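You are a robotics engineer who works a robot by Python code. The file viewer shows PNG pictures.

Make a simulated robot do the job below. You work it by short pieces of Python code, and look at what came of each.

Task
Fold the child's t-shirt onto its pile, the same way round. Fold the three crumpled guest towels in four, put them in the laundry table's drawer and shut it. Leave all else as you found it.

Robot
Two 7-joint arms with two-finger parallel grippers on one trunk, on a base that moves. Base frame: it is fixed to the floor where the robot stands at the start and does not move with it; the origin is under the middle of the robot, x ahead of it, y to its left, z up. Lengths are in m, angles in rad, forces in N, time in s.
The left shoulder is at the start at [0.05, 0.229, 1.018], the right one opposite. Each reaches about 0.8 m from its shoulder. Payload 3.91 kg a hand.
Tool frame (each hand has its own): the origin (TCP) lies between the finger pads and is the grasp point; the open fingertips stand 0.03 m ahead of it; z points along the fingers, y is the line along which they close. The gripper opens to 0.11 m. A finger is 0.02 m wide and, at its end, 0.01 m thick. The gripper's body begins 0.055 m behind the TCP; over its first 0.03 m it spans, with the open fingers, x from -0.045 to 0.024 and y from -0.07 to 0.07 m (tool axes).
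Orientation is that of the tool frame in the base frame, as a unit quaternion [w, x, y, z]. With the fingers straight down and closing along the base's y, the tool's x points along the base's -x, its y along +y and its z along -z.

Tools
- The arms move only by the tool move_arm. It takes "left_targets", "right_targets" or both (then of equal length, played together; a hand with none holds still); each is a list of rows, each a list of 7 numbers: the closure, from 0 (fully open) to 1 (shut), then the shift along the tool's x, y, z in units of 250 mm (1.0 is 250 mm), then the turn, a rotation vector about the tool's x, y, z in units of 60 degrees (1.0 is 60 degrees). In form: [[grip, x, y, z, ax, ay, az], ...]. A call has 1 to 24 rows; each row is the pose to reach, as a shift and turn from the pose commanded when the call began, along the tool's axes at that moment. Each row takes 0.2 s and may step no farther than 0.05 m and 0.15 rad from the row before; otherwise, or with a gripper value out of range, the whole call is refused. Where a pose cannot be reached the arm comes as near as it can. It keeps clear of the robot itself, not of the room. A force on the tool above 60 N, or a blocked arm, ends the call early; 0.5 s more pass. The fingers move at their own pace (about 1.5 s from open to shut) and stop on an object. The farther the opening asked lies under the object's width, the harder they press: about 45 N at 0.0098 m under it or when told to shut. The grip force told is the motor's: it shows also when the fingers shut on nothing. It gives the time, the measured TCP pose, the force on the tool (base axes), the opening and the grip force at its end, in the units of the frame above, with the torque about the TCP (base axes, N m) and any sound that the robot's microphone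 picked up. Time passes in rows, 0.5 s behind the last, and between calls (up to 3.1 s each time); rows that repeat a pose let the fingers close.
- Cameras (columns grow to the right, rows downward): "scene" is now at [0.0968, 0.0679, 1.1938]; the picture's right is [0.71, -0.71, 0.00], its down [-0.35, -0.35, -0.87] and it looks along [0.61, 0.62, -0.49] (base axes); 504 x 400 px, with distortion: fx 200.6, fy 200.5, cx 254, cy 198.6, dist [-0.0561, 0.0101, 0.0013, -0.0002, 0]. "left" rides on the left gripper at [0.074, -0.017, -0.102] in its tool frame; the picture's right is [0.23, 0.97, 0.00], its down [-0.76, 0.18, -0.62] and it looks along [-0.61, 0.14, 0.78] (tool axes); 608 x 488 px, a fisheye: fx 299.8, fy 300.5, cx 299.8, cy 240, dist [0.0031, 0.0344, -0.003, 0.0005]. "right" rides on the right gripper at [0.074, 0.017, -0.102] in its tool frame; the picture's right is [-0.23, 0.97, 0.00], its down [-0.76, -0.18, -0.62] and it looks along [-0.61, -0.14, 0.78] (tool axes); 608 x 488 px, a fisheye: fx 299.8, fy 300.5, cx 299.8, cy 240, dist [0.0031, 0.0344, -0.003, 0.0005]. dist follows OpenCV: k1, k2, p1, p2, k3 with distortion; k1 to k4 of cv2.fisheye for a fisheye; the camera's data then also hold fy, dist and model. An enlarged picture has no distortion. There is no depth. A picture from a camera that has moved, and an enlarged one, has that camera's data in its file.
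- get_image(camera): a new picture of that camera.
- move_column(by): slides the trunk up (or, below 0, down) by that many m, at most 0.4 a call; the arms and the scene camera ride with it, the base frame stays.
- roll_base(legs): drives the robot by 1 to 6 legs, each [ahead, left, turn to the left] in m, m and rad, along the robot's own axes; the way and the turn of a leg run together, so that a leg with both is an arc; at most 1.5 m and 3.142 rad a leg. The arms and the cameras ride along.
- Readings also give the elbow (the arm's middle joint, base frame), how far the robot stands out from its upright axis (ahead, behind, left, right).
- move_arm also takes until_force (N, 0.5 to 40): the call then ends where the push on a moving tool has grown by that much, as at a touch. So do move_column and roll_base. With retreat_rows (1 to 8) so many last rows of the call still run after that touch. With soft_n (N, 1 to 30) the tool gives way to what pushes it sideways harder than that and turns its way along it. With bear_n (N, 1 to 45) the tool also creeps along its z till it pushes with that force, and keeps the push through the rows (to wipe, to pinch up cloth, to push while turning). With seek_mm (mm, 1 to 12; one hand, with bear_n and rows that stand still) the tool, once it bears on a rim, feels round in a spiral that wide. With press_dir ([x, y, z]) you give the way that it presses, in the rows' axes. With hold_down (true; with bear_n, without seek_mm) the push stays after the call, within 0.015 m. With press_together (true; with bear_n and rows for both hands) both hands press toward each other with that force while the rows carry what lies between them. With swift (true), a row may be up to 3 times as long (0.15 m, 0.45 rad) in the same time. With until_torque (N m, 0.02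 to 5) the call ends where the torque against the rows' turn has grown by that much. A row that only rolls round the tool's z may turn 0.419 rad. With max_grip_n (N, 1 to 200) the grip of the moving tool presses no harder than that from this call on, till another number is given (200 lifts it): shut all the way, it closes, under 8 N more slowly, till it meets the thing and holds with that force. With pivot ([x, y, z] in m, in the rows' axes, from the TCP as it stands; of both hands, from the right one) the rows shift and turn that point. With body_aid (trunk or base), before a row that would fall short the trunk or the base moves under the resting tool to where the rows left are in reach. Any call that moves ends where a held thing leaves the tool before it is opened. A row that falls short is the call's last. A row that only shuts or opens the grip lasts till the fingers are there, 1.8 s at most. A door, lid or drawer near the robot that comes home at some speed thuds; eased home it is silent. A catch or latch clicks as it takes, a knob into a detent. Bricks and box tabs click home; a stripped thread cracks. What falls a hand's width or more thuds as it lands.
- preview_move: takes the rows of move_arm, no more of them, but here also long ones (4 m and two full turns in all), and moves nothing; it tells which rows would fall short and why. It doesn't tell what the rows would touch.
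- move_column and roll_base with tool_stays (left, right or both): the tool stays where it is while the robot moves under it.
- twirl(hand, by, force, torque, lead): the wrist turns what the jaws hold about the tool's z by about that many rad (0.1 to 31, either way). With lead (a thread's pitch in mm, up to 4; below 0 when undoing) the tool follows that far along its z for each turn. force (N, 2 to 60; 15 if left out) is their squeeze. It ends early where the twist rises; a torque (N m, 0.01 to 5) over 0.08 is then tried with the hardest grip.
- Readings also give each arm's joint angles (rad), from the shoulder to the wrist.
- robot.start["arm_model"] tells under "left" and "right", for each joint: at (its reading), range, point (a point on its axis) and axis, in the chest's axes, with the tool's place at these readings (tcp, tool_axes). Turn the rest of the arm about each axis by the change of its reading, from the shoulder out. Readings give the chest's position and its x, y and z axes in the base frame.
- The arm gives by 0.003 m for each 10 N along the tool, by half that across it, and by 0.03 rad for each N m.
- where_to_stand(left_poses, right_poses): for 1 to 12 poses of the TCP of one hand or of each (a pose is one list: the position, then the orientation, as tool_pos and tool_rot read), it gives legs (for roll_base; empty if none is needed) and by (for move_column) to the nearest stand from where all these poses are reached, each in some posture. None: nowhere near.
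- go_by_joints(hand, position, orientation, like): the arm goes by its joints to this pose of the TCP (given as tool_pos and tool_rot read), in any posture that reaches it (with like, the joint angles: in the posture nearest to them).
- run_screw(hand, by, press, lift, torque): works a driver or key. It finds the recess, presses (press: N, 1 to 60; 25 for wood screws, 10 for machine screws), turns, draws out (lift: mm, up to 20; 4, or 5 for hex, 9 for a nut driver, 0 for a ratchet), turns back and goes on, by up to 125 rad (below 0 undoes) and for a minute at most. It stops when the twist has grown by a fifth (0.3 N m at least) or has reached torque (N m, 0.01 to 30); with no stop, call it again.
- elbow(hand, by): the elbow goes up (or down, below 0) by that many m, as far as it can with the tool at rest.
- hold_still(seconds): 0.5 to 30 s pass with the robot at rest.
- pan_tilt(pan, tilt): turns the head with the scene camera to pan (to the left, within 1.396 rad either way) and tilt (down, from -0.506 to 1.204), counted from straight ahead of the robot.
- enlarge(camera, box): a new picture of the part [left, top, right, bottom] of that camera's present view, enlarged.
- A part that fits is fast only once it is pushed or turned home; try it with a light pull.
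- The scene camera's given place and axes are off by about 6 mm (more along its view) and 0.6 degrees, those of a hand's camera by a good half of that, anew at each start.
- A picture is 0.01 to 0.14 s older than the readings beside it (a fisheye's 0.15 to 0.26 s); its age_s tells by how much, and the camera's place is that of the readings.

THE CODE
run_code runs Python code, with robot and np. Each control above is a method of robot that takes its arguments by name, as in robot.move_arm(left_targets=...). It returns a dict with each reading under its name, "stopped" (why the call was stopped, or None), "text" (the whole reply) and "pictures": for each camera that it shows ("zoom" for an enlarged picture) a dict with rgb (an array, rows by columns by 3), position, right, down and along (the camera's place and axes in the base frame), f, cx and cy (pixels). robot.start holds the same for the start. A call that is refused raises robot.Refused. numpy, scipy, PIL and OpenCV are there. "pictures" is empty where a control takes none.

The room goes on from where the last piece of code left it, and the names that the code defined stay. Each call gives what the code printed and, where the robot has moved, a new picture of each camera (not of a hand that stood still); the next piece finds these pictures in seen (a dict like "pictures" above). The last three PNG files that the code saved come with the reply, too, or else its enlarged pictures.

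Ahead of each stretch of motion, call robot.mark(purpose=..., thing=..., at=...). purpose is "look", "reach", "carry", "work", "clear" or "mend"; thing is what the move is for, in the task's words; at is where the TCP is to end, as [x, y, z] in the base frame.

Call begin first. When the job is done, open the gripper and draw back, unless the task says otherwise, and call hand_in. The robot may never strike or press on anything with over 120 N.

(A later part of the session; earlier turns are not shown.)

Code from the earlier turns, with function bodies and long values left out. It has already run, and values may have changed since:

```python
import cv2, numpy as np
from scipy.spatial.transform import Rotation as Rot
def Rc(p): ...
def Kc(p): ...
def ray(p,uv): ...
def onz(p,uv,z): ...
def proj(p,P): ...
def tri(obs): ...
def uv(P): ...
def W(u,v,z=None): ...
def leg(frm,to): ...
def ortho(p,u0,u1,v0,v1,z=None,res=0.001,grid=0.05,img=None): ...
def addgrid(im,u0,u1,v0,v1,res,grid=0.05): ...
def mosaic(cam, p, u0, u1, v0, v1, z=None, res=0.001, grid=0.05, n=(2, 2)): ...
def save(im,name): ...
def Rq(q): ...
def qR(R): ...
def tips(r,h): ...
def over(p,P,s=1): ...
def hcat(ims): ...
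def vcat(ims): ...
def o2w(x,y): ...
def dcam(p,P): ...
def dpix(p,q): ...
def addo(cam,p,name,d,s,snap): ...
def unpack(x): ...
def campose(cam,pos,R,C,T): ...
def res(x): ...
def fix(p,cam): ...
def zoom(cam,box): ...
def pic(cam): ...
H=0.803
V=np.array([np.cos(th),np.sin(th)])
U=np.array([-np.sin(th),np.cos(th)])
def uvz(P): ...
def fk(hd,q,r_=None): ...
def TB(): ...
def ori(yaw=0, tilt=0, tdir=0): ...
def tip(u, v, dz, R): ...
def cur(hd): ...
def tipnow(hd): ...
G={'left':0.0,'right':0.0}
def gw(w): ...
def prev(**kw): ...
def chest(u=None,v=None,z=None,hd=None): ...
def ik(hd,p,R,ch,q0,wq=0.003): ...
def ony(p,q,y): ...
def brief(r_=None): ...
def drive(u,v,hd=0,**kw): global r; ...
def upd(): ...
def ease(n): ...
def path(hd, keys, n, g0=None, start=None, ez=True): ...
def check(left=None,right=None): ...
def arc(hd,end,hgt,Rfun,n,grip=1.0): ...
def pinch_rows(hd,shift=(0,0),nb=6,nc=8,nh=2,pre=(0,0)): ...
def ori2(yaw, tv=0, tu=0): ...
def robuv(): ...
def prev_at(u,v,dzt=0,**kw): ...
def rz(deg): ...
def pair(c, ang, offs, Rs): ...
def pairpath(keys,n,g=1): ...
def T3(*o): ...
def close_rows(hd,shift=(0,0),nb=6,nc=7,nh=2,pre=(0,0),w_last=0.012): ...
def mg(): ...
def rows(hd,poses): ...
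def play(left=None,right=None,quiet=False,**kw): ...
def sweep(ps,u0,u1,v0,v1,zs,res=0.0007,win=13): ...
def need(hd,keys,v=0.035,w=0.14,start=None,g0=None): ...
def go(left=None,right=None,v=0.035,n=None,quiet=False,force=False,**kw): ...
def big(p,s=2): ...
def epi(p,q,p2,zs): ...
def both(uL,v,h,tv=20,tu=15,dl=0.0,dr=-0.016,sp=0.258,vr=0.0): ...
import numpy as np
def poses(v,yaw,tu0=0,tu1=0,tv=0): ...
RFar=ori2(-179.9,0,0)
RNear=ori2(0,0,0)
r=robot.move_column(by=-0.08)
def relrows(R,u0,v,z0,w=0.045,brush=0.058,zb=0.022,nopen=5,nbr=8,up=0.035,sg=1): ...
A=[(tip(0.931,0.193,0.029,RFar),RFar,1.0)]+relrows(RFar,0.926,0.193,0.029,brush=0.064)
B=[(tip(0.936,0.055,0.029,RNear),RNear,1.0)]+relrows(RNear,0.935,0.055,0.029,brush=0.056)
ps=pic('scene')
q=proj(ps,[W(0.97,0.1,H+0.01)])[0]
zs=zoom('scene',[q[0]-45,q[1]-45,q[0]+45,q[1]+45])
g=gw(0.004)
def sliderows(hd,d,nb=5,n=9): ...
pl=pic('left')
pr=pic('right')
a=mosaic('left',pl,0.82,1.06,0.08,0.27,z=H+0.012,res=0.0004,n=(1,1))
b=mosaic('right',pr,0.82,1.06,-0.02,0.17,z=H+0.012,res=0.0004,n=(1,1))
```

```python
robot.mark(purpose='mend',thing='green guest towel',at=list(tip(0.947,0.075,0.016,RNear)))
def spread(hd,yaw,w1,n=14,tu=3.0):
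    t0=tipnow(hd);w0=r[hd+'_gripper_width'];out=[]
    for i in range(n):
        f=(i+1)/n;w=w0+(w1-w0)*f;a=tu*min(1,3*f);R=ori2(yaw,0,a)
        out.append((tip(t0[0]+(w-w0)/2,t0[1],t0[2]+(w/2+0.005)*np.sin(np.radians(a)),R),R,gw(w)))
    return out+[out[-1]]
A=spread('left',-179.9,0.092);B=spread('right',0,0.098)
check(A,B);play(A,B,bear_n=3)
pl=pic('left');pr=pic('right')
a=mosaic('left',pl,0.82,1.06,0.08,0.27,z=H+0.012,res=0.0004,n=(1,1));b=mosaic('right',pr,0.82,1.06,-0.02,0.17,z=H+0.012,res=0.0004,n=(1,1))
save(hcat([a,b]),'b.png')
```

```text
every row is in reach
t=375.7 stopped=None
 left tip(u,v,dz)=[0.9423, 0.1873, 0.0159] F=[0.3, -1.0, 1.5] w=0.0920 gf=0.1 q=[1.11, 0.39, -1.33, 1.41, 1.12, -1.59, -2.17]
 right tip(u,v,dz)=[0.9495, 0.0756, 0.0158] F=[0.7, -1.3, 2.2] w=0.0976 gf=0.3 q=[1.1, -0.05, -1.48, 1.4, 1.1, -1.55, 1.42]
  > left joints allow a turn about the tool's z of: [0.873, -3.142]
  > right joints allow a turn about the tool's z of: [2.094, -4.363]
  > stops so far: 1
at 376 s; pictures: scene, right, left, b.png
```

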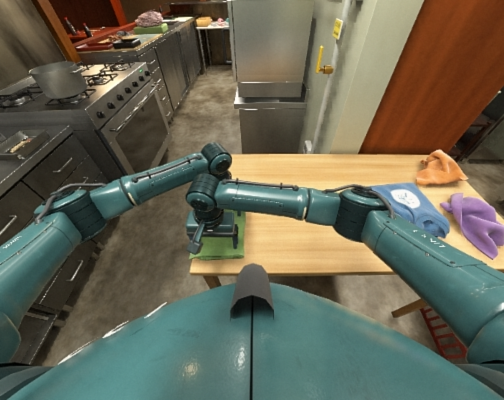

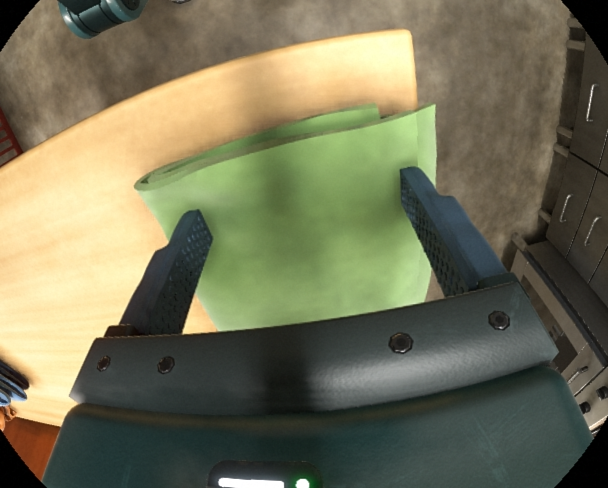

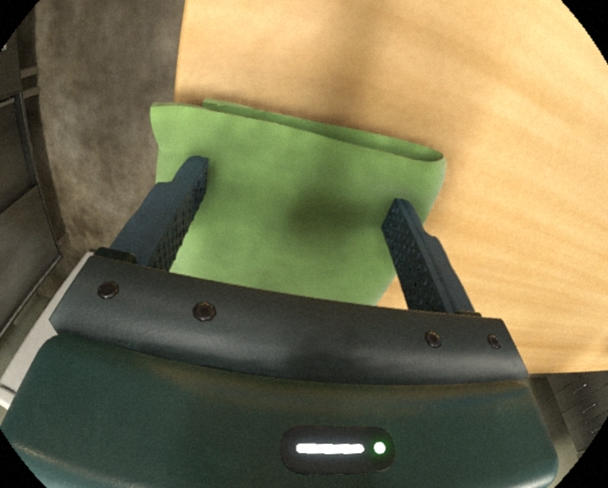

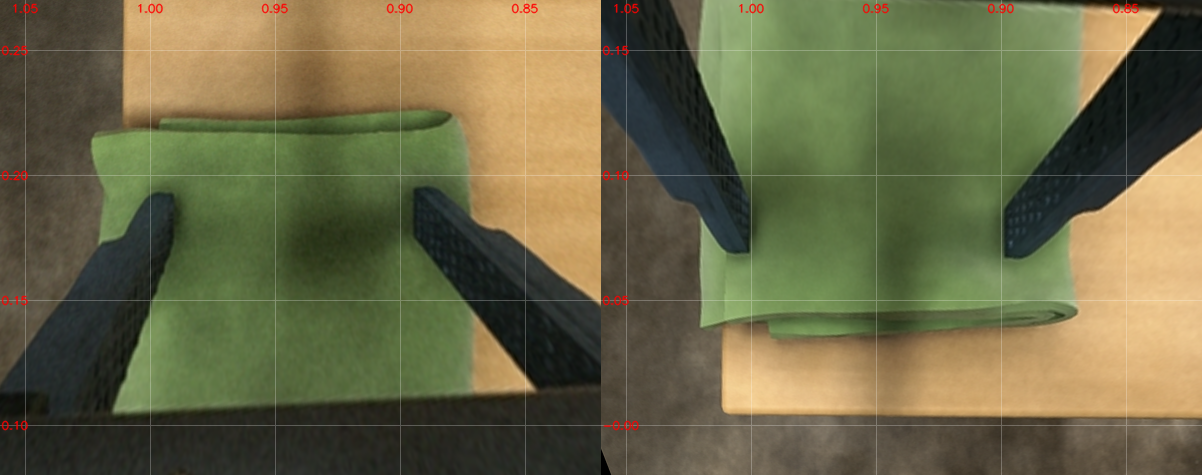

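```python
ps=pic('scene')
q=proj(ps,[W(0.12,0.42,H+0.04)])[0];zo1=zoom('scene',[q[0]-36,q[1]-30,q[0]+36,q[1]+30])
q=proj(ps,[W(0.12,0.15,H+0.03)])[0];zp1=zoom('scene',[q[0]-42,q[1]-38,min(503,q[0]+42),q[1]+38])
save(hcat([big(zo1,1.5),big(zp1,1.5)]),'a.png')
robot.mark(purpose='clear',thing='green guest towel',at=list(tip(0.98,0.10,0.2,ori2(-90,20,-10))))
g=gw(0.045)
go(left=[((0.943,0.187,0.06),ori2(-179.9,0,3),gw(0.092)),((0.96,0.15,0.14),ori2(-150,10,0),gw(0.07)),((0.97,0.08,0.17),ori2(-90,20,-5),g)],
   right=[((0.949,0.075,0.06),ori2(0,0,3),gw(0.098)),((0.86,0.06,0.14),ori2(30,10,3),gw(0.07)),((0.72,0.08,0.17),ori2(90,20,5),g)],v=0.045,quiet=True)
r=robot.move_column(by=0.08);brief()
ps=pic('scene'); save(mosaic('scene',ps,0.75,1.08,-0.03,0.3,z=H+0.012,res=0.0005),'b.png')
```

```text
t=381.0 stopped=None
 left tip(u,v,dz)=[0.9701, 0.0796, 0.2488] F=[-0.1, -0.9, -0.2] w=0.0451 gf=0.0 q=[1.09, 0.76, -1.07, 2.33, 1.08, -1.78, -0.19]
 right tip(u,v,dz)=[0.7191, 0.0798, 0.2468] F=[-0.3, -0.9, 0.0] w=0.0451 gf=0.2 q=[1.44, 0.79, -1.44, 2.32, 1.18, -1.54, -0.05]
  > stops so far: 1
at 381 s; pictures: scene, right, left, a.png, b.png
```

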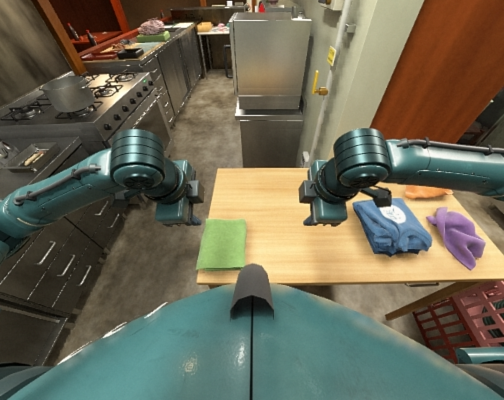

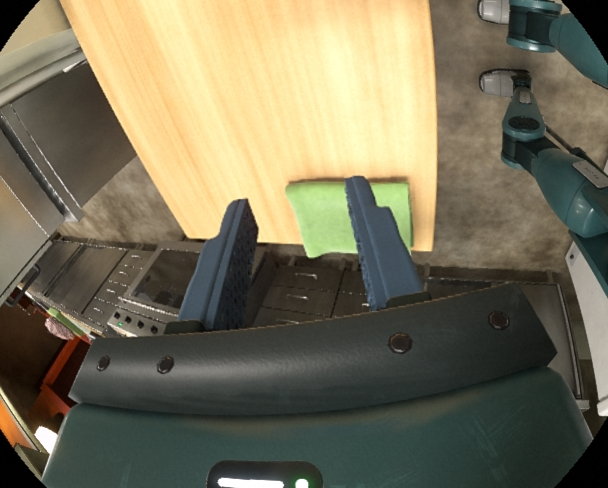

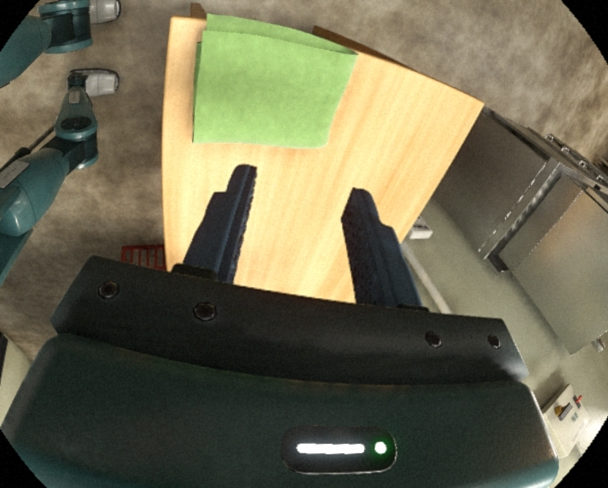

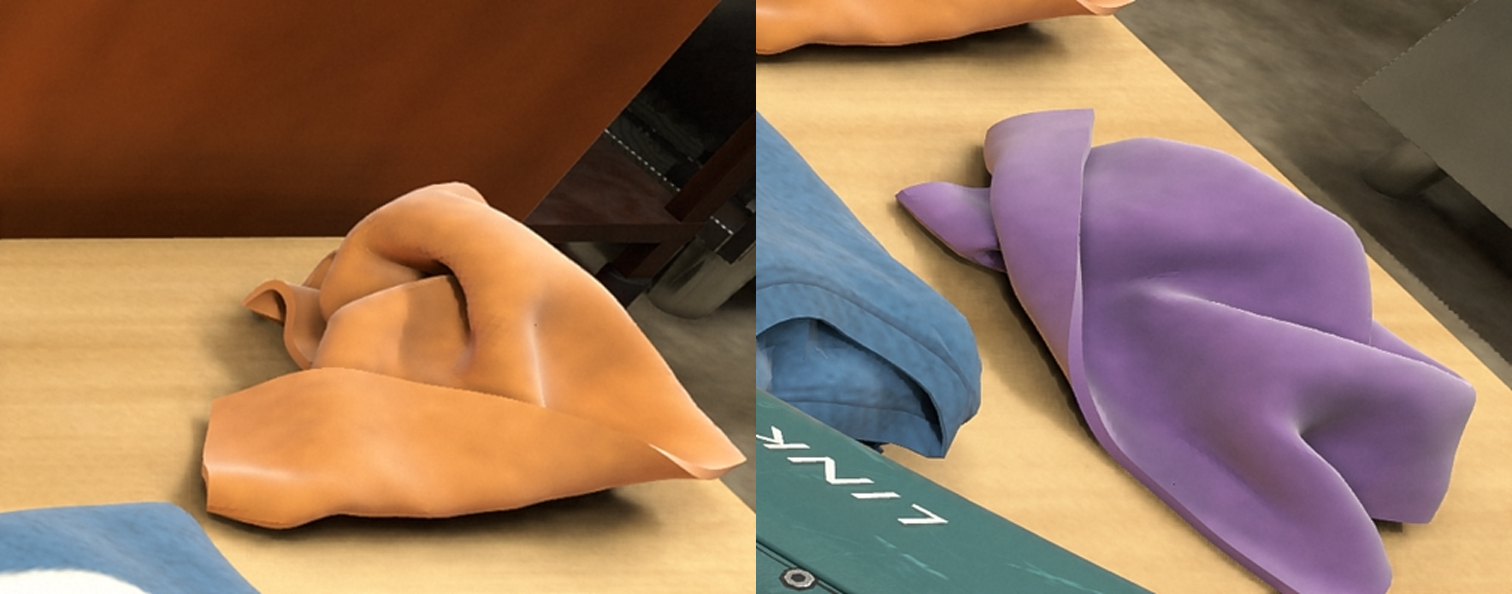

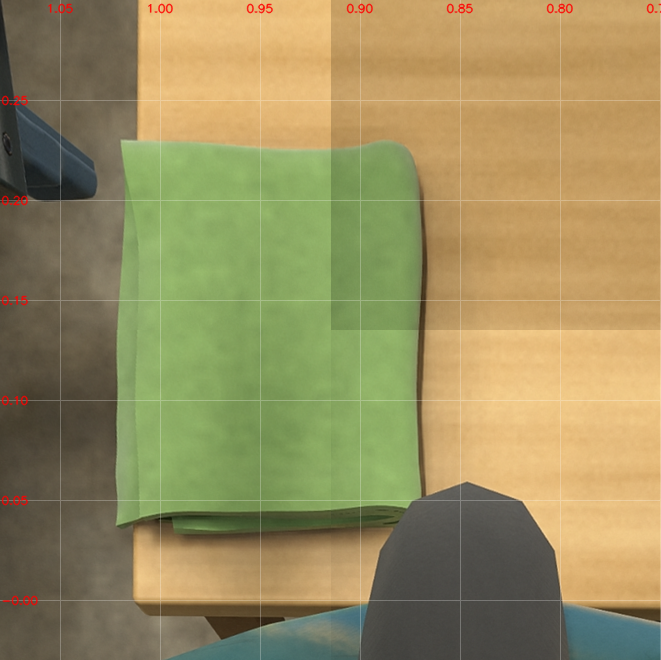

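```python
robot.mark(purpose='reach',thing='orange guest towel',at=list(W(0.2,0.3,H+0.2)))
drive(0.25,-0.245);brief()
ps=pic('scene')
q=proj(ps,[W(0.12,0.42,H+0.04)])[0];print(q);zo2=zoom('scene',[q[0]-48,q[1]-38,q[0]+48,q[1]+38])
save(big(zo2,2),'a.png')
pr=pic('right');q=proj(pr,[W(0.12,0.40,H+0.04)])[0];print(q);zo3=zoom('right',[max(0,q[0]-110),q[1]-110,q[0]+110,q[1]+110]);save(big(zo3,1.5),'b.png')
```

```text
robot [[ 0.2471 -0.2505]] -0.0013660838153895516 None
t=386.6 stopped=None
 left tip(u,v,dz)=[0.3795, 0.1426, 0.2493] F=[0.2, -0.7, -0.1] w=0.0451 gf=0.2 q=[1.1, 0.76, -1.07, 2.33, 1.08, -1.78, -0.19]
 right tip(u,v,dz)=[0.1289, 0.1419, 0.2479] F=[-0.2, -0.7, 0.0] w=0.0451 gf=0.1 q=[1.44, 0.79, -1.44, 2.32, 1.19, -1.54, -0.05]
  > stops so far: 1
[286.7237 187.6914]
[176.9608 110.5526]
at 387 s; pictures: scene, right, left, a.png, b.png
```

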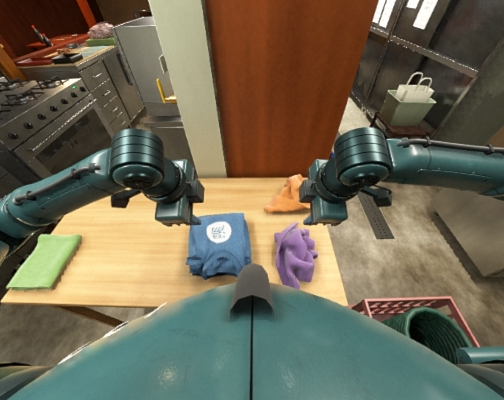

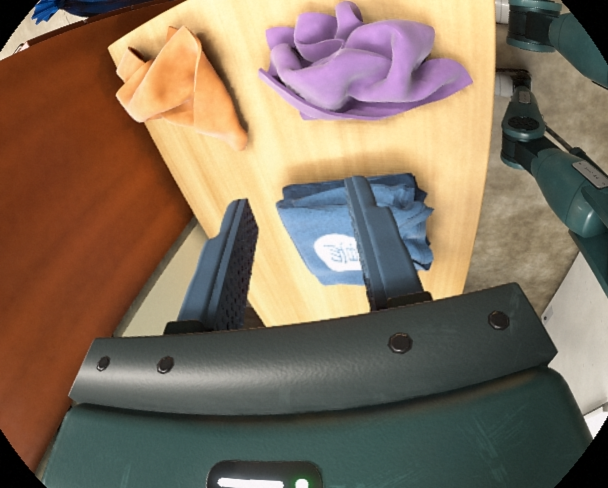

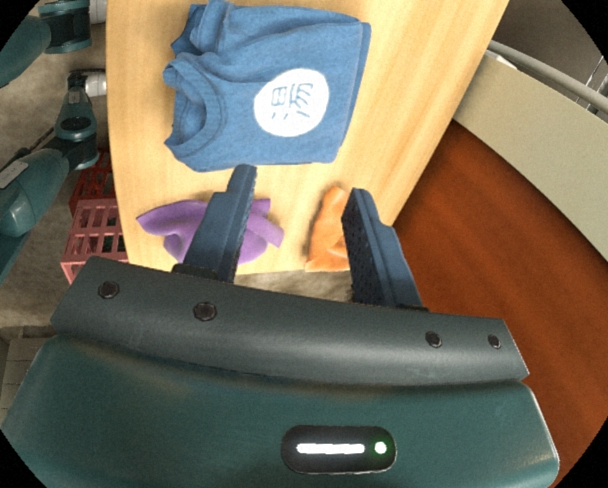

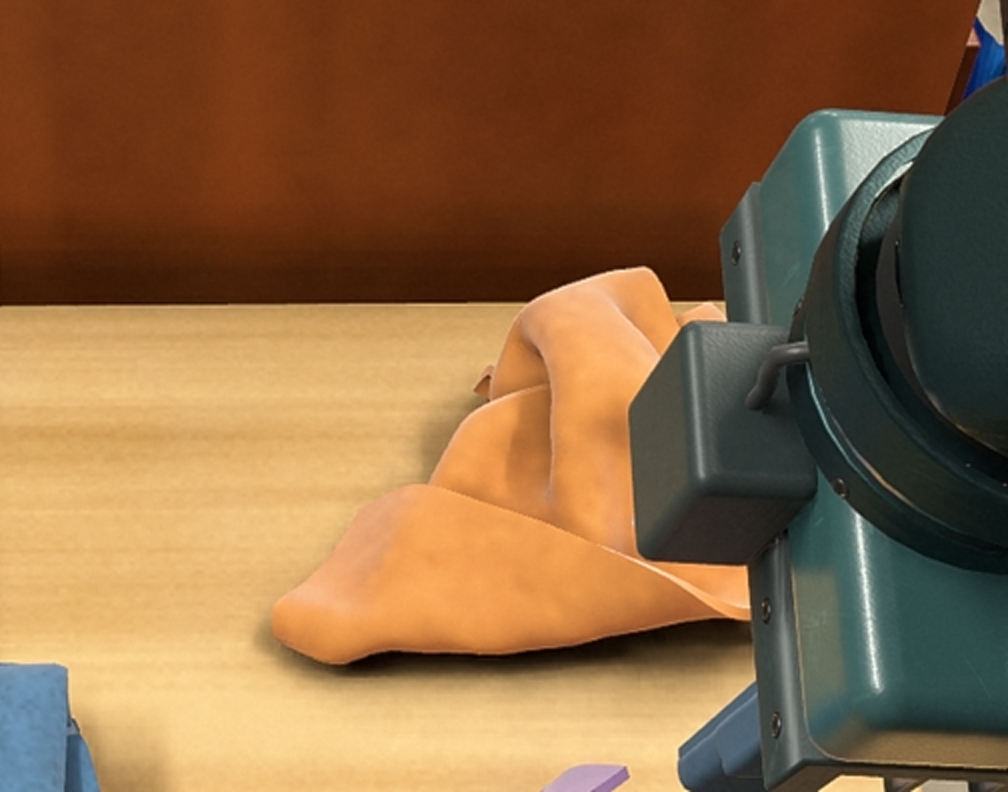

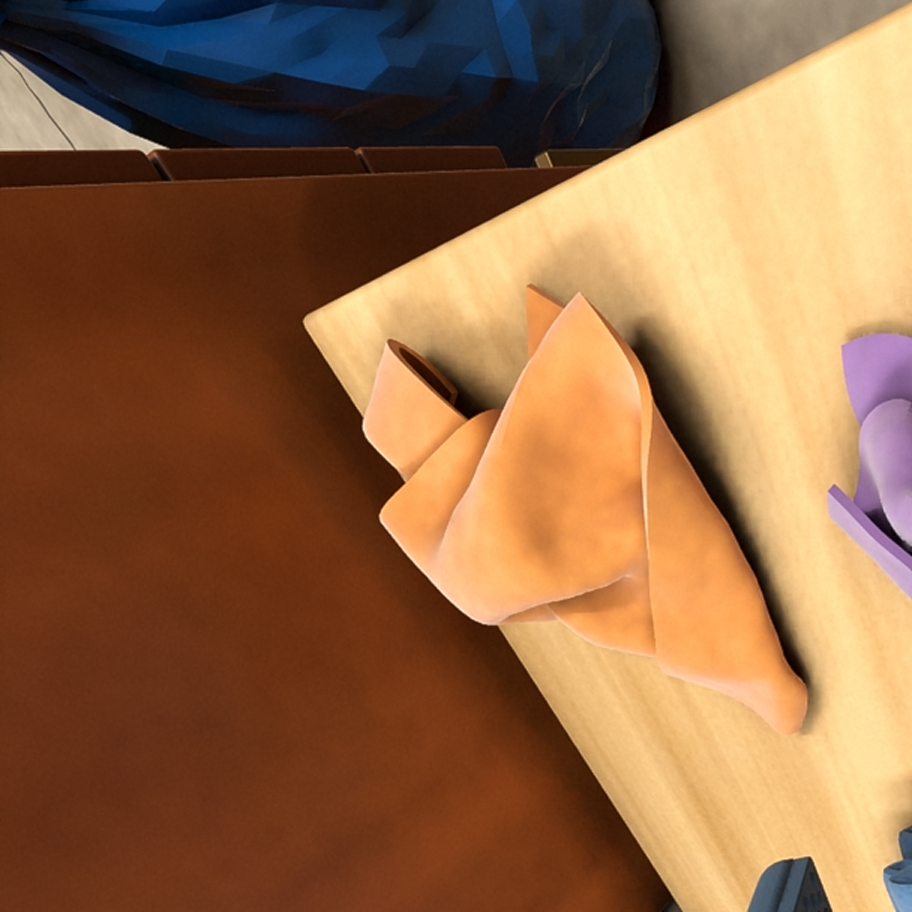

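```python
a=T3((zo1,(745,460),1.5),(zo3,(578,294),1.5))
b=T3((zo1,(700,475),1.5),(zo3,(635,360),1.5))
c=T3((zo1,(320,368),1.5),(zo2,(415,485),2))
d=T3((zo1,(212,402),1.5),(zo2,(358,508),2))
e=T3((zo1,(205,475),1.5),(zo2,(278,603),2))
for x in(a,b,c,d,e): print(proj(zo3,[W(x[0],x[1],H+x[2])])*1.5, proj(zo1,[W(x[0],x[1],H+x[2])])*1.5)
pl=pic('left');q=proj(pl,[W(0.17,0.38,H+0.03)])[0];print(q);zo4=zoom('left',[q[0]-55,q[1]-55,q[0]+55,q[1]+55]);save(big(zo4,1.5),'b.png')
im=big(zo1,3)[900:1150,300:800]; im2=big(zo1,3)[700:1100,350:850]; save(im2,'a.png')
```

```text
[0.0159 0.338  0.0281] [0.0023 0.0023]
[0.0397 0.3282 0.0271] [0.0005 0.0005]
[0.1582 0.3852 0.0339] [0.0007 0.0007]
[0.177  0.3987 0.0051] [0. 0.]
[0.2108 0.3482 0.0096] [0.0005 0.0005]
[[583.0939 290.8423]] [[743.7112 454.0544]]
[[636.1065 359.2111]] [[699.6236 473.4768]]
[[667.5376 665.6759]] [[320.2978 369.439 ]]
[[692.9445 676.7634]] [[212.032  401.9601]]
[[783.9839 726.157 ]] [[205.29   476.0961]]
[354.695  214.8083]
at 387 s; pictures: b.png, a.png
```

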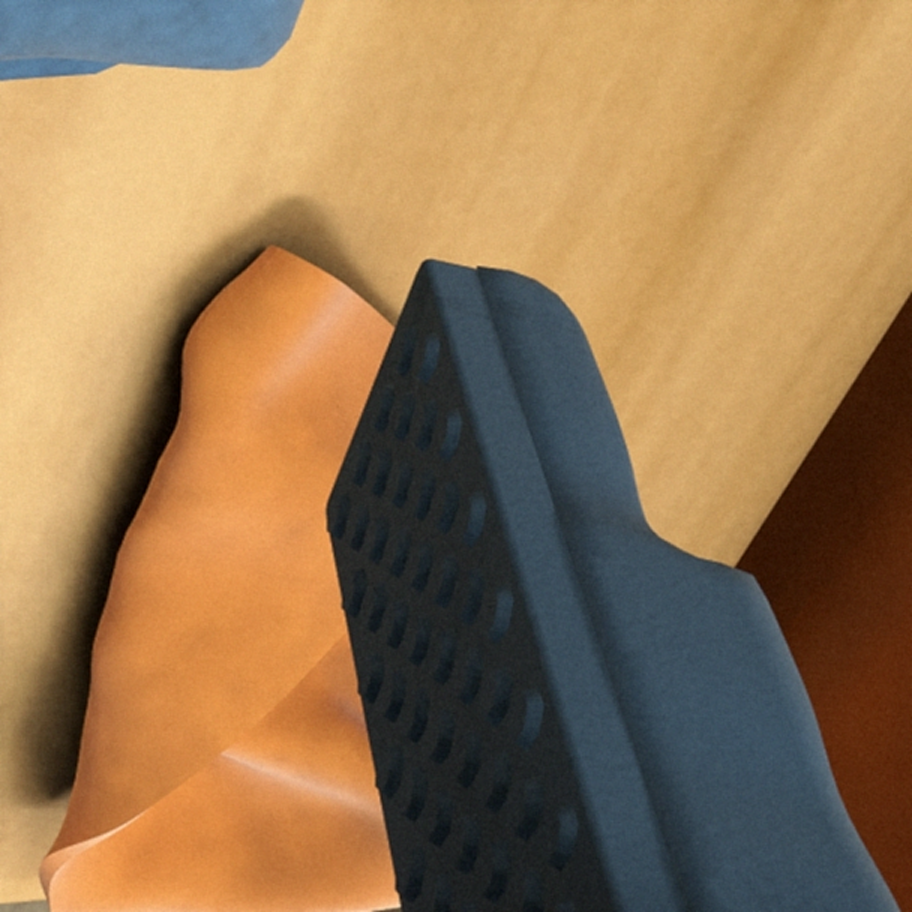

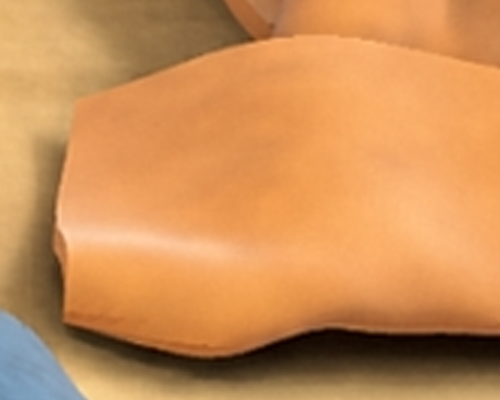

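```python
def match(pa,sa,pts,pb,sb,poly):
    poly=np.array(poly,float);Q=np.concatenate([np.linspace(poly[i],poly[i+1],30) for i in range(len(poly)-1)])
    out=[]
    for p_ in pts:
        res=[tri([(pa,np.array(p_)/sa),(pb,q_/sb)]) for q_ in Q];k=int(np.argmin([np.sum(e_) for _,e_ in res]))
        x=uvz(res[k][0])[0];x[2]-=H;print(p_,np.round(Q[k]),np.round(x,4),np.round(res[k][1],4));out.append(x)
    return out
match(zo3,1.5,[(545,335),(515,385),(490,440)],zo1,1.5,[(745,460),(700,412),(660,355),(620,305),(560,250),(490,205)])
match(zo3,1.5,[(605,322),(645,385),(647,450),(648,540)],zo1,1.5,[(745,460),(700,470),(655,445),(560,412),(440,385),(320,368)])
x=onz(zo3,np.array([[528,286]])/1.5,H+0.004);print(uvz(x))
def rzu(a): return Rot.from_euler('z',a,degrees=True).as_matrix()
RG=rzu(-30)@ori2(179.9,0,45);print(TB().T@RG)
print(robot.preview_move(right_targets=rows('right',[(tip(0.0,0.30,0.12,RG),RG,0.6),(tip(0.042,0.35,0.028,RG),RG,0.6)]))['text'])
```

```text
(545, 335) [696. 406.] [0.0234 0.3602 0.034 ] [0.0001 0.0001]
(515, 385) [661. 357.] [0.0342 0.377  0.0454] [0. 0.]
(490, 440) [623. 308.] [0.0474 0.3932 0.0573] [0. 0.]
(605, 322) [692. 466.] [0.0258 0.3418 0.0186] [0. 0.]
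(645, 385) [726. 464.] [0.0479 0.3186 0.041 ] [0. 0.]
(647, 450) [648. 443.] [0.0675 0.3319 0.0403] [0. 0.]
(648, 540) [535. 406.] [0.0987 0.352  0.0418] [0.0001 0.0001]
[[0.0058 0.3832 0.807 ]]
[[ 0.8654 -0.3551  0.3536]
 [-0.5011 -0.6115  0.6124]
 [-0.0012 -0.7071 -0.7071]]
every row is in reach
at 387 s; pictures: scene
```

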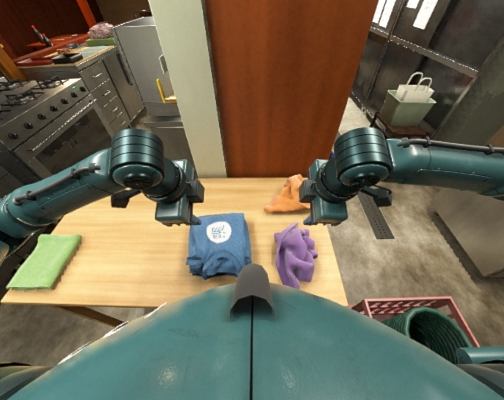

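```python
RG=rzu(-24)@ori2(179.9,0,45);bis=np.array([np.cos(np.radians(24)),np.sin(np.radians(24)),0])
C0=np.array([0.016,0.338,0.028]);pre=C0-0.022*bis+[0,0,0.006]
robot.mark(purpose='reach',thing='orange guest towel',at=list(tip(*(C0+0.026*bis),RG)))
go(right=[((0.02,0.27,0.16),rzu(-15)@ori2(150,5,35),gw(0.04)),(pre,RG,gw(0.04))],v=0.04)
pr=pic('right');q=proj(pr,[W(0.03,0.345,H+0.028)])[0];print(q);zo5=zoom('right',[q[0]-100,q[1]-100,q[0]+100,q[1]+100])
im=big(zo5,1.5)
for x in [C0,(0.0397,0.3282,0.0271),(0.0234,0.3602,0.034)]:
    p_=proj(zo5,[W(x[0],x[1],H+x[2])])[0]*1.5;cv2.circle(im,(int(p_[0]),int(p_[1])),4,(255,0,0),1)
save(im,'a.png')
ps=pic('scene');q=proj(ps,[W(0.05,0.36,H+0.03)])[0];zo6=zoom('scene',[q[0]-36,q[1]-28,q[0]+36,q[1]+28]);save(big(zo6,2),'b.png')
```

```text
t=389.5 stopped=None
 left tip(u,v,dz)=[0.3796, 0.143, 0.2492] F=[0.0, -0.4, 0.0] w=0.0451 gf=0.0 q=[1.09, 0.76, -1.07, 2.33, 1.08, -1.78, -0.19]
 right tip(u,v,dz)=[-0.0038, 0.3296, 0.0338] F=[0.6, -2.5, -0.4] w=0.0392 gf=0.0 q=[0.88, 0.73, -1.19, 0.94, 2.08, -0.9, -3.01]
  > right joints allow a turn about the tool's z of: [6.283, 0.0]
  > stops so far: 1
[261.772  186.3882]
at 389 s; pictures: scene, right, a.png, b.png
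```

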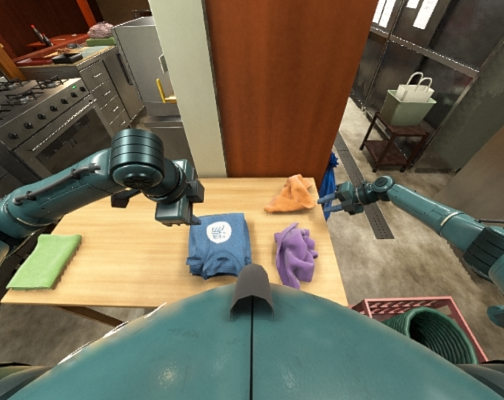

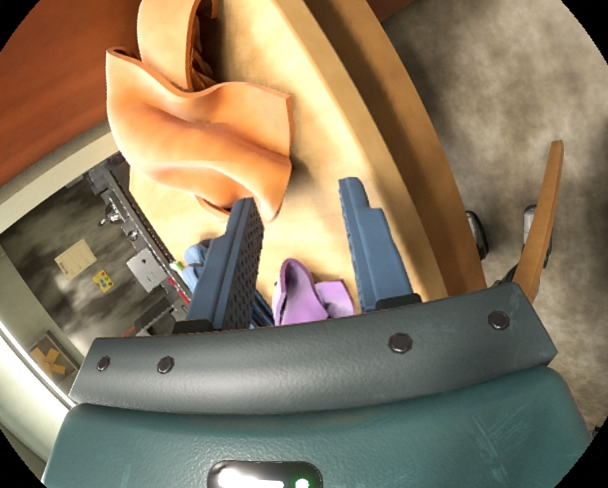

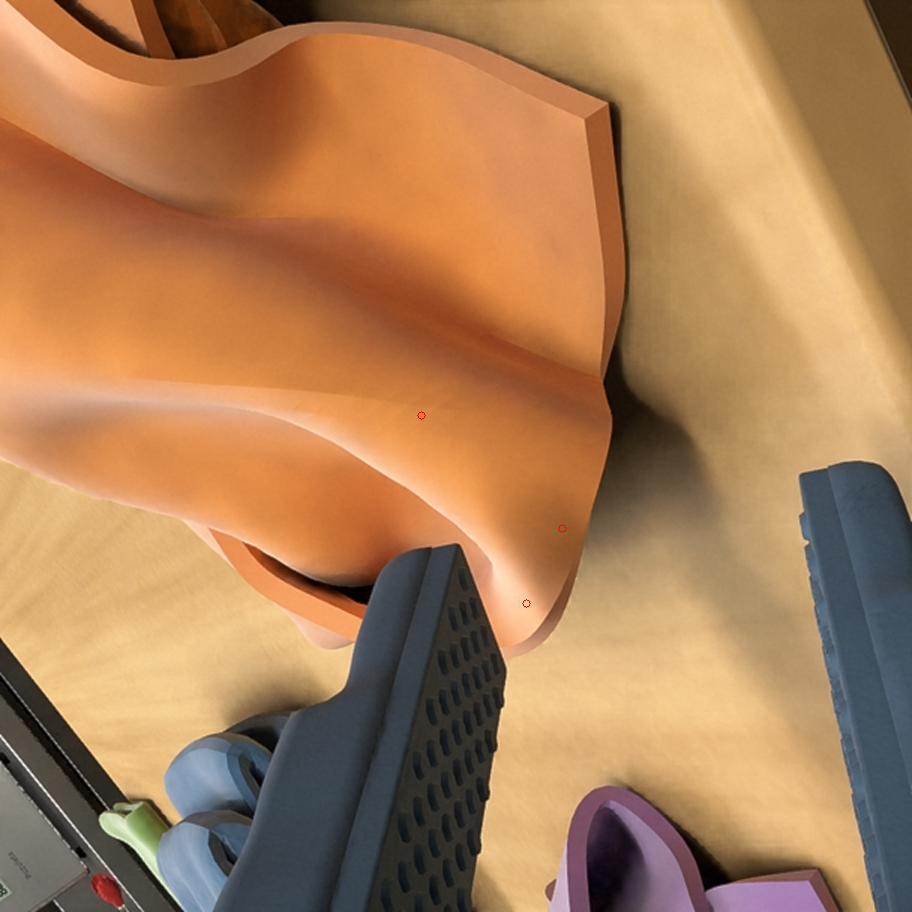

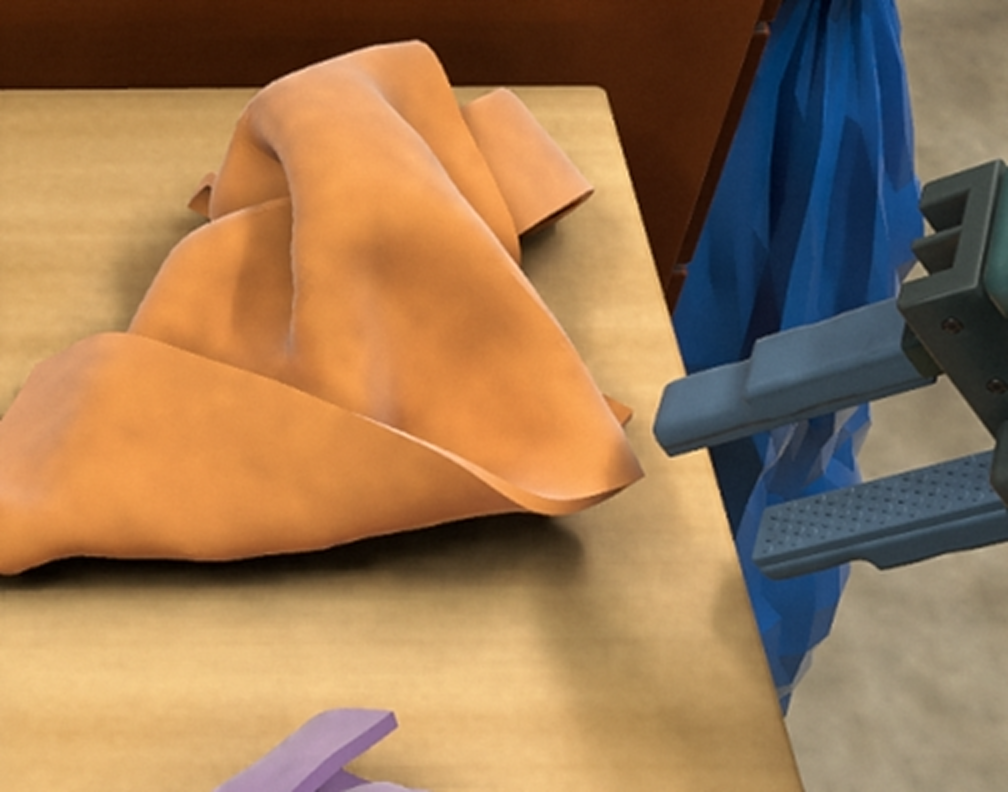

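```python
A_=T3((zo5,(598,110),1.5),(zo3,(528,288),1.5))
A2=T3((zo5,(598,110),1.5),(zo6,(632,414),2))
T3((zo5,(605,415),1.5),(zo6,(643,475),2))
T3((zo5,(605,415),1.5),(zo3,(578,294),1.5))
for nm,p_,z in [('corner',(586,119),0.004),('e1',(603,300),0.004),('valley0',(600,378),0.005),('valley1',(490,335),0.005),('valley2',(390,285),0.005),('e2a',(480,68),0.004),('e2b',(380,35),0.006),('edge1',(735,20),0),('edge2',(820,200),0),('edge3',(900,370),0)]:
    x=uvz(onz(zo5,np.array([p_])/1.5,H+z))[0];print(nm,np.round(x[:2],4))
for p_ in [(605,95),(665,290),(740,570),(800,780)]:
    x=uvz(onz(zo6,np.array([p_])/2,H))[0];print('scene edge',np.round(x[:2],4))
for p_ in [(310,318),(600,165),(900,12)]:
    x=uvz(onz(zo3,np.array([p_])/1.5,H))[0];print('zo3 edge',np.round(x[:2],4))
print(uvz(zo5['position'])[0]-[0,0,H])
```

```text
[0.0052 0.3835 0.0006] [0.0025 0.0025]
[ 0.0039  0.3816 -0.0007] [0.0001 0.0001]
[0.0121 0.3473 0.0148] [0.0011 0.0011]
[0.0144 0.3492 0.0154] [0.0016 0.0016]
corner [0.0013 0.3808]
e1 [0.016  0.3614]
valley0 [0.0245 0.3522]
valley1 [0.0461 0.366 ]
valley2 [0.0671 0.3819]
e2a [0.016  0.3945]
e2b [0.0303 0.4068]
edge1 [-0.0241  0.3789]
edge2 [-0.0243  0.3582]
edge3 [-0.0245  0.3369]
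scene edge [-0.0158  0.5159]
scene edge [-0.0161  0.4297]
scene edge [-0.0134  0.3237]
scene edge [-0.0127  0.2553]
zo3 edge [-0.0159  0.5205]
zo3 edge [-0.0152  0.3281]
zo3 edge [-0.0137  0.2009]
[-0.1261  0.3579  0.1074]
at 389 s; pictures: none, as the robot has not moved
```

```python
def upk(p,w,R=None,sg=-1):
    R=RG if R is None else R
    d=sg*R[:,1];dd=np.array([d[:2]@U,d[:2]@V,d[2]])
    return (np.array(p,float)-dd*w/2,R,gw(w))
robot.mark(purpose='reach',thing='orange guest towel',at=list(tip(*upk((0.03,0.381,0.004),0.09)[0],RG)))
r=robot.move_column(by=-0.11,tool_stays='both');brief()
ks=[upk((0.004,0.352,0.05),0.07),upk((0.008,0.378,0.04),0.09),upk((0.030,0.382,0.016),0.09)]
print(robot.preview_move(right_targets=rows('right',[(tip(*k[0],RG),RG,k[2]) for k in ks+[upk((0.03,0.382,0.002),0.09),upk((-0.022,0.378,0.002),0.09),upk((-0.022,0.378,0.002),0.004)]]))['text'])
go(right=ks,n=9)
pr=pic('right');save(big(pr,1.6),'a.png')
ps=pic('scene');q=proj(ps,[W(0.02,0.37,H+0.01)])[0];zo6=zoom('scene',[q[0]-36,q[1]-28,q[0]+36,q[1]+28]);save(big(zo6,2),'b.png')
```

```text
t=391.7 stopped=None
 left tip(u,v,dz)=[0.3796, 0.1425, 0.2494] F=[-0.1, -0.3, 0.4] w=0.0451 gf=0.1 q=[1.35, 0.66, -0.89, 2.26, 1.4, -1.98, -0.14]
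 right tip(u,v,dz)=[-0.0043, 0.329, 0.0346] F=[0.3, -2.3, -0.5] w=0.0392 gf=0.1 q=[1.05, 0.92, -1.23, 1.25, 2.02, -0.95, -2.73]
  > stops so far: 1
right hand would fall short: row 5 (row 5: joint 7 at its end (1 is at the shoulder); short by 0.008 m and 0.0 rad; another posture of the arm reaches the last pose; with body_aid the robot looks for a place from which the rows are in reach)
t=393.8 stopped=None
 left tip(u,v,dz)=[0.3796, 0.1426, 0.2488] F=[-0.1, -0.4, 0.4] w=0.0451 gf=0.1 q=[1.34, 0.66, -0.89, 2.26, 1.4, -1.98, -0.15]
 right tip(u,v,dz)=[0.0006, 0.3689, -0.0165] F=[0.5, -2.3, -0.5] w=0.0906 gf=0.1 q=[1.02, 0.69, -1.19, 0.87, 2.03, -1.0, -2.91]
  > right joints allow a turn about the tool's z of: [6.109, 0.0]
  > stops so far: 1
at 394 s; pictures: scene, right, a.png, b.png
```

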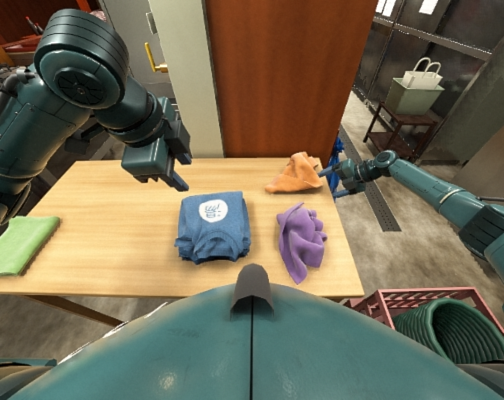

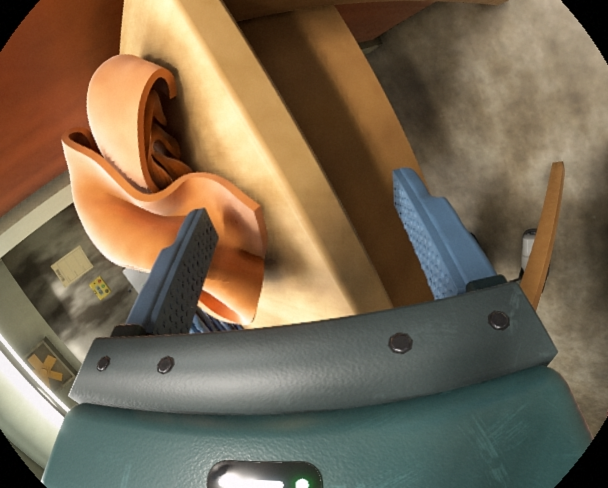

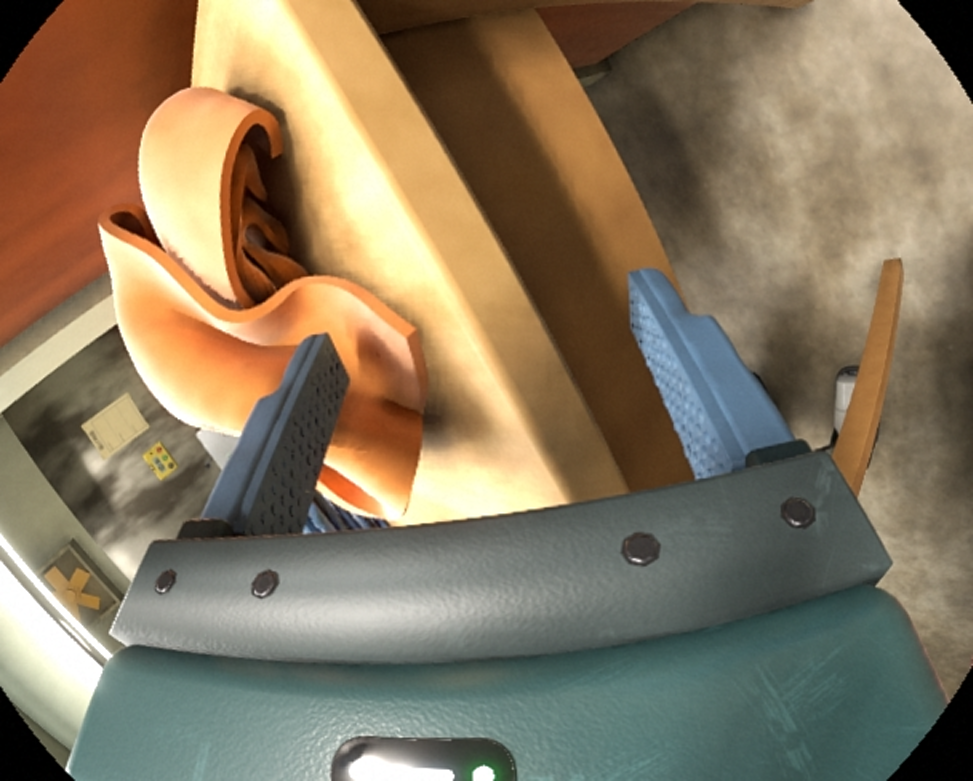

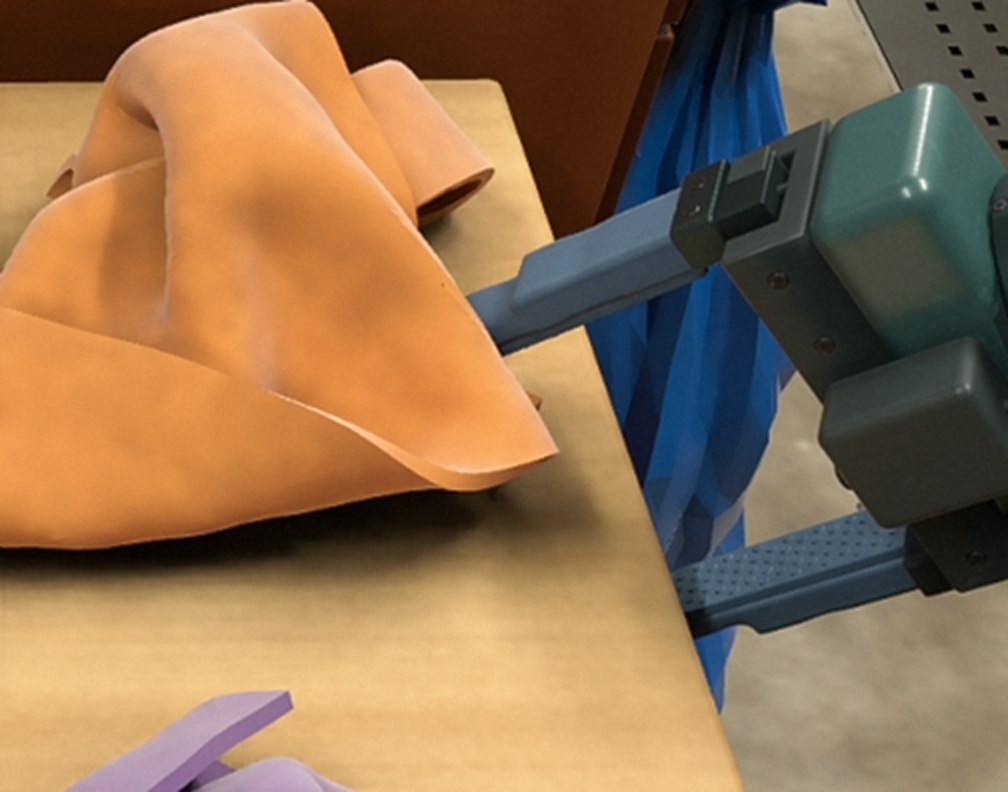

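```python
robot.mark(purpose='reach',thing='orange guest towel',at=list(tip(*upk((-0.022,0.372,0.002),0.004)[0],RG)))
k=upk((0.030,0.382,-0.004),0.09)
play(None,path('right',[k],6,ez=False),until_force=3)
t0=tipnow('right');d=-RG[:,1];dd=np.array([d[:2]@U,d[:2]@V,d[2]]);up0=t0+dd*0.045;print(up0)
z0=up0[2]-0.0003
ks=[upk((0.010,0.378,z0),0.08),upk((-0.021,0.372,z0),0.04)]
B=path('right',ks,10);check(None,B);play(None,B)
pr=pic('right');z=zoom('right',[180,90,400,310]);save(big(z,1.5),'a.png')
ps=pic('scene');q=proj(ps,[W(-0.01,0.37,H+0.01)])[0];zo6=zoom('scene',[q[0]-30,q[1]-24,q[0]+30,q[1]+24]);save(big(zo6,2),'b.png')
```

```text
t=395.5 stopped=stopped in row 6 (right hand): the force on the tool changed by as much as was asked; the commanded pose now lies on the row's line, as far along as the tool got
 left tip(u,v,dz)=[0.38, 0.1423, 0.2485] F=[-0.1, -0.4, 0.4] w=0.0451 gf=0.1 q=[1.34, 0.66, -0.89, 2.26, 1.4, -1.98, -0.15]
 right tip(u,v,dz)=[0.0013, 0.3697, -0.0282] F=[0.5, -2.6, 1.6] w=0.0906 gf=0.2 q=[1.0, 0.67, -1.18, 0.84, 2.03, -0.99, -2.95]
  > right joints allow a turn about the tool's z of: [6.109, 0.0]
  > stops so far: 1
  > stopped in row 6 (right hand): the force on the tool changed by as much as was asked; the commanded pose now lies on the row's line, as far along as the tool got
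[0.0304 0.3827 0.0036]
every row is in reach
t=397.9 stopped=None
 left tip(u,v,dz)=[0.3799, 0.1425, 0.2485] F=[0.0, -0.3, 0.4] w=0.0451 gf=0.1 q=[1.34, 0.66, -0.89, 2.26, 1.4, -1.98, -0.15]
 right tip(u,v,dz)=[-0.034, 0.3663, -0.0107] F=[0.5, -2.0, 1.1] w=0.0399 gf=0.6 q=[1.02, 0.71, -1.13, 0.8, 2.05, -1.08, -3.0]
  > right joints allow a turn about the tool's z of: [6.109, 0.0]
  > stops so far: 1
at 398 s; pictures: scene, right, a.png, b.png
```

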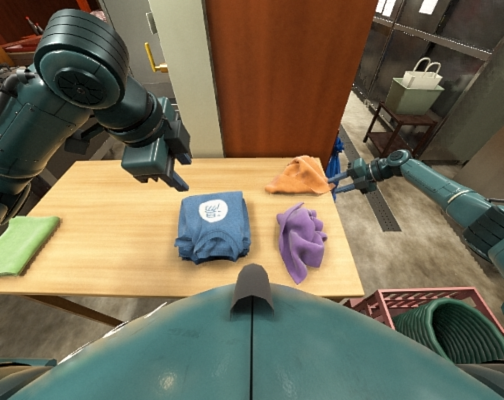

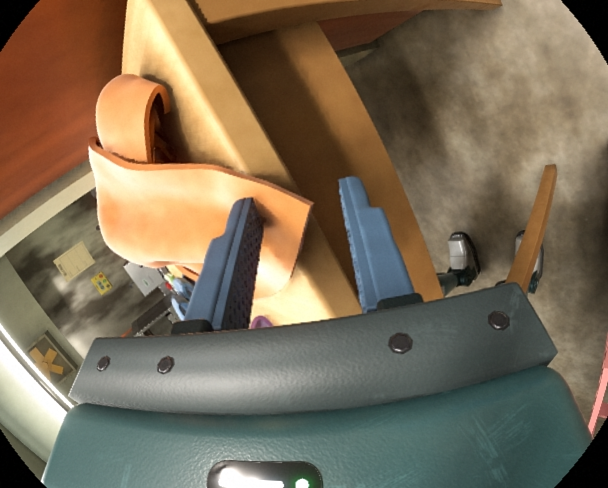

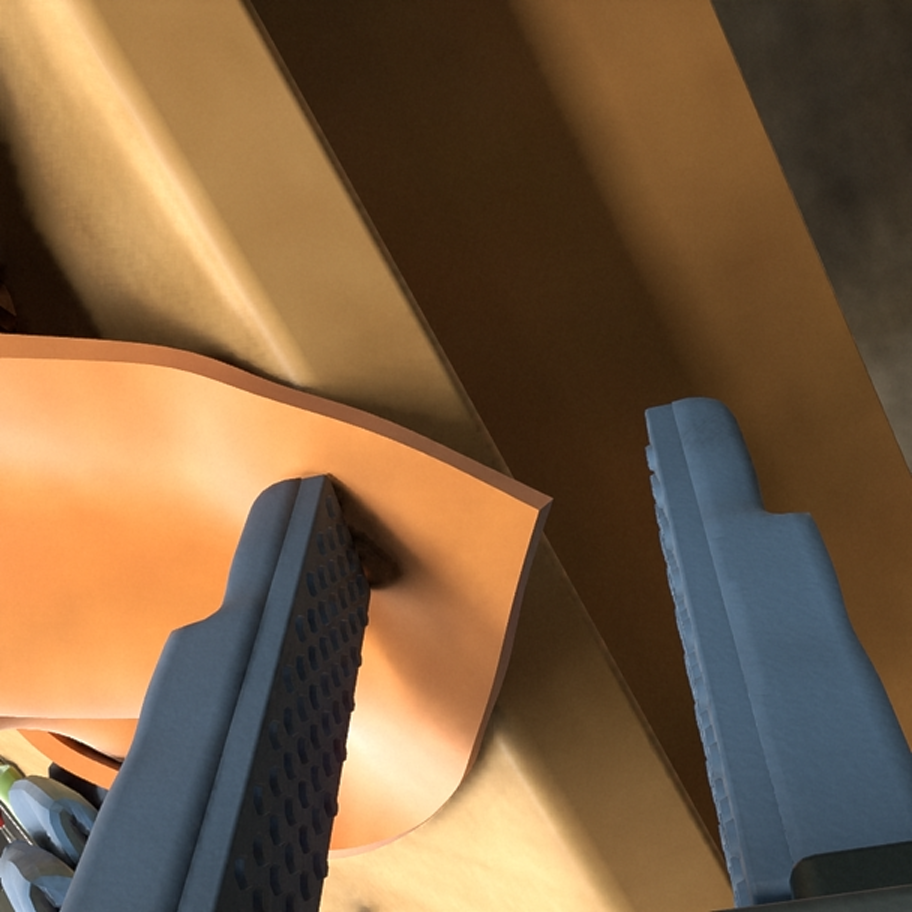

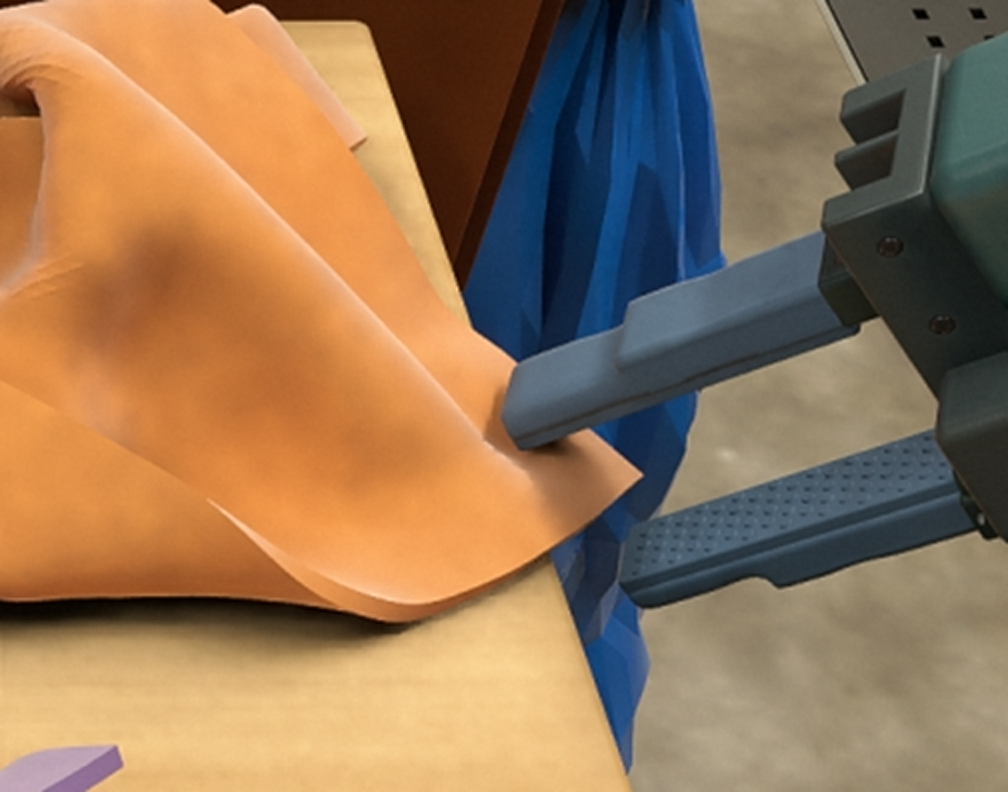

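```python
B=[]
for w,uu,zz in [(0.036,-0.024,0.0032),(0.028,-0.027,0.0032),(0.02,-0.028,0.0035),(0.012,-0.028,0.004),(0.004,-0.028,0.0045)]:
    k=upk((uu,0.371,zz),w);B.append((tip(*k[0],RG),RG,k[2]))
B+=[(B[-1][0],RG,1.0)]*4
check(None,B);play(None,B,max_grip_n=mg())
pr=pic('right');z=zoom('right',[180,90,400,310]);save(big(z,1.3),'a.png')
ps=pic('scene');q=proj(ps,[W(-0.01,0.37,H+0.01)])[0];zo6=zoom('scene',[q[0]-30,q[1]-24,q[0]+30,q[1]+24]);save(big(zo6,1.5),'b.png')
```

```text
every row is in reach
t=400.3 stopped=None
 left tip(u,v,dz)=[0.3798, 0.1426, 0.2487] F=[-0.2, -0.4, 0.4] w=0.0451 gf=0.1 q=[1.34, 0.66, -0.89, 2.26, 1.4, -1.98, -0.15]
 right tip(u,v,dz)=[-0.0295, 0.3701, 0.002] F=[0.4, -2.1, -0.5] w=0.0024 gf=45.2 q=[1.04, 0.72, -1.14, 0.85, 2.02, -1.07, -2.94]
  > right joints allow a turn about the tool's z of: [6.109, 0.0]
  > stops so far: 1
at 400 s; pictures: scene, right, a.png, b.png
```

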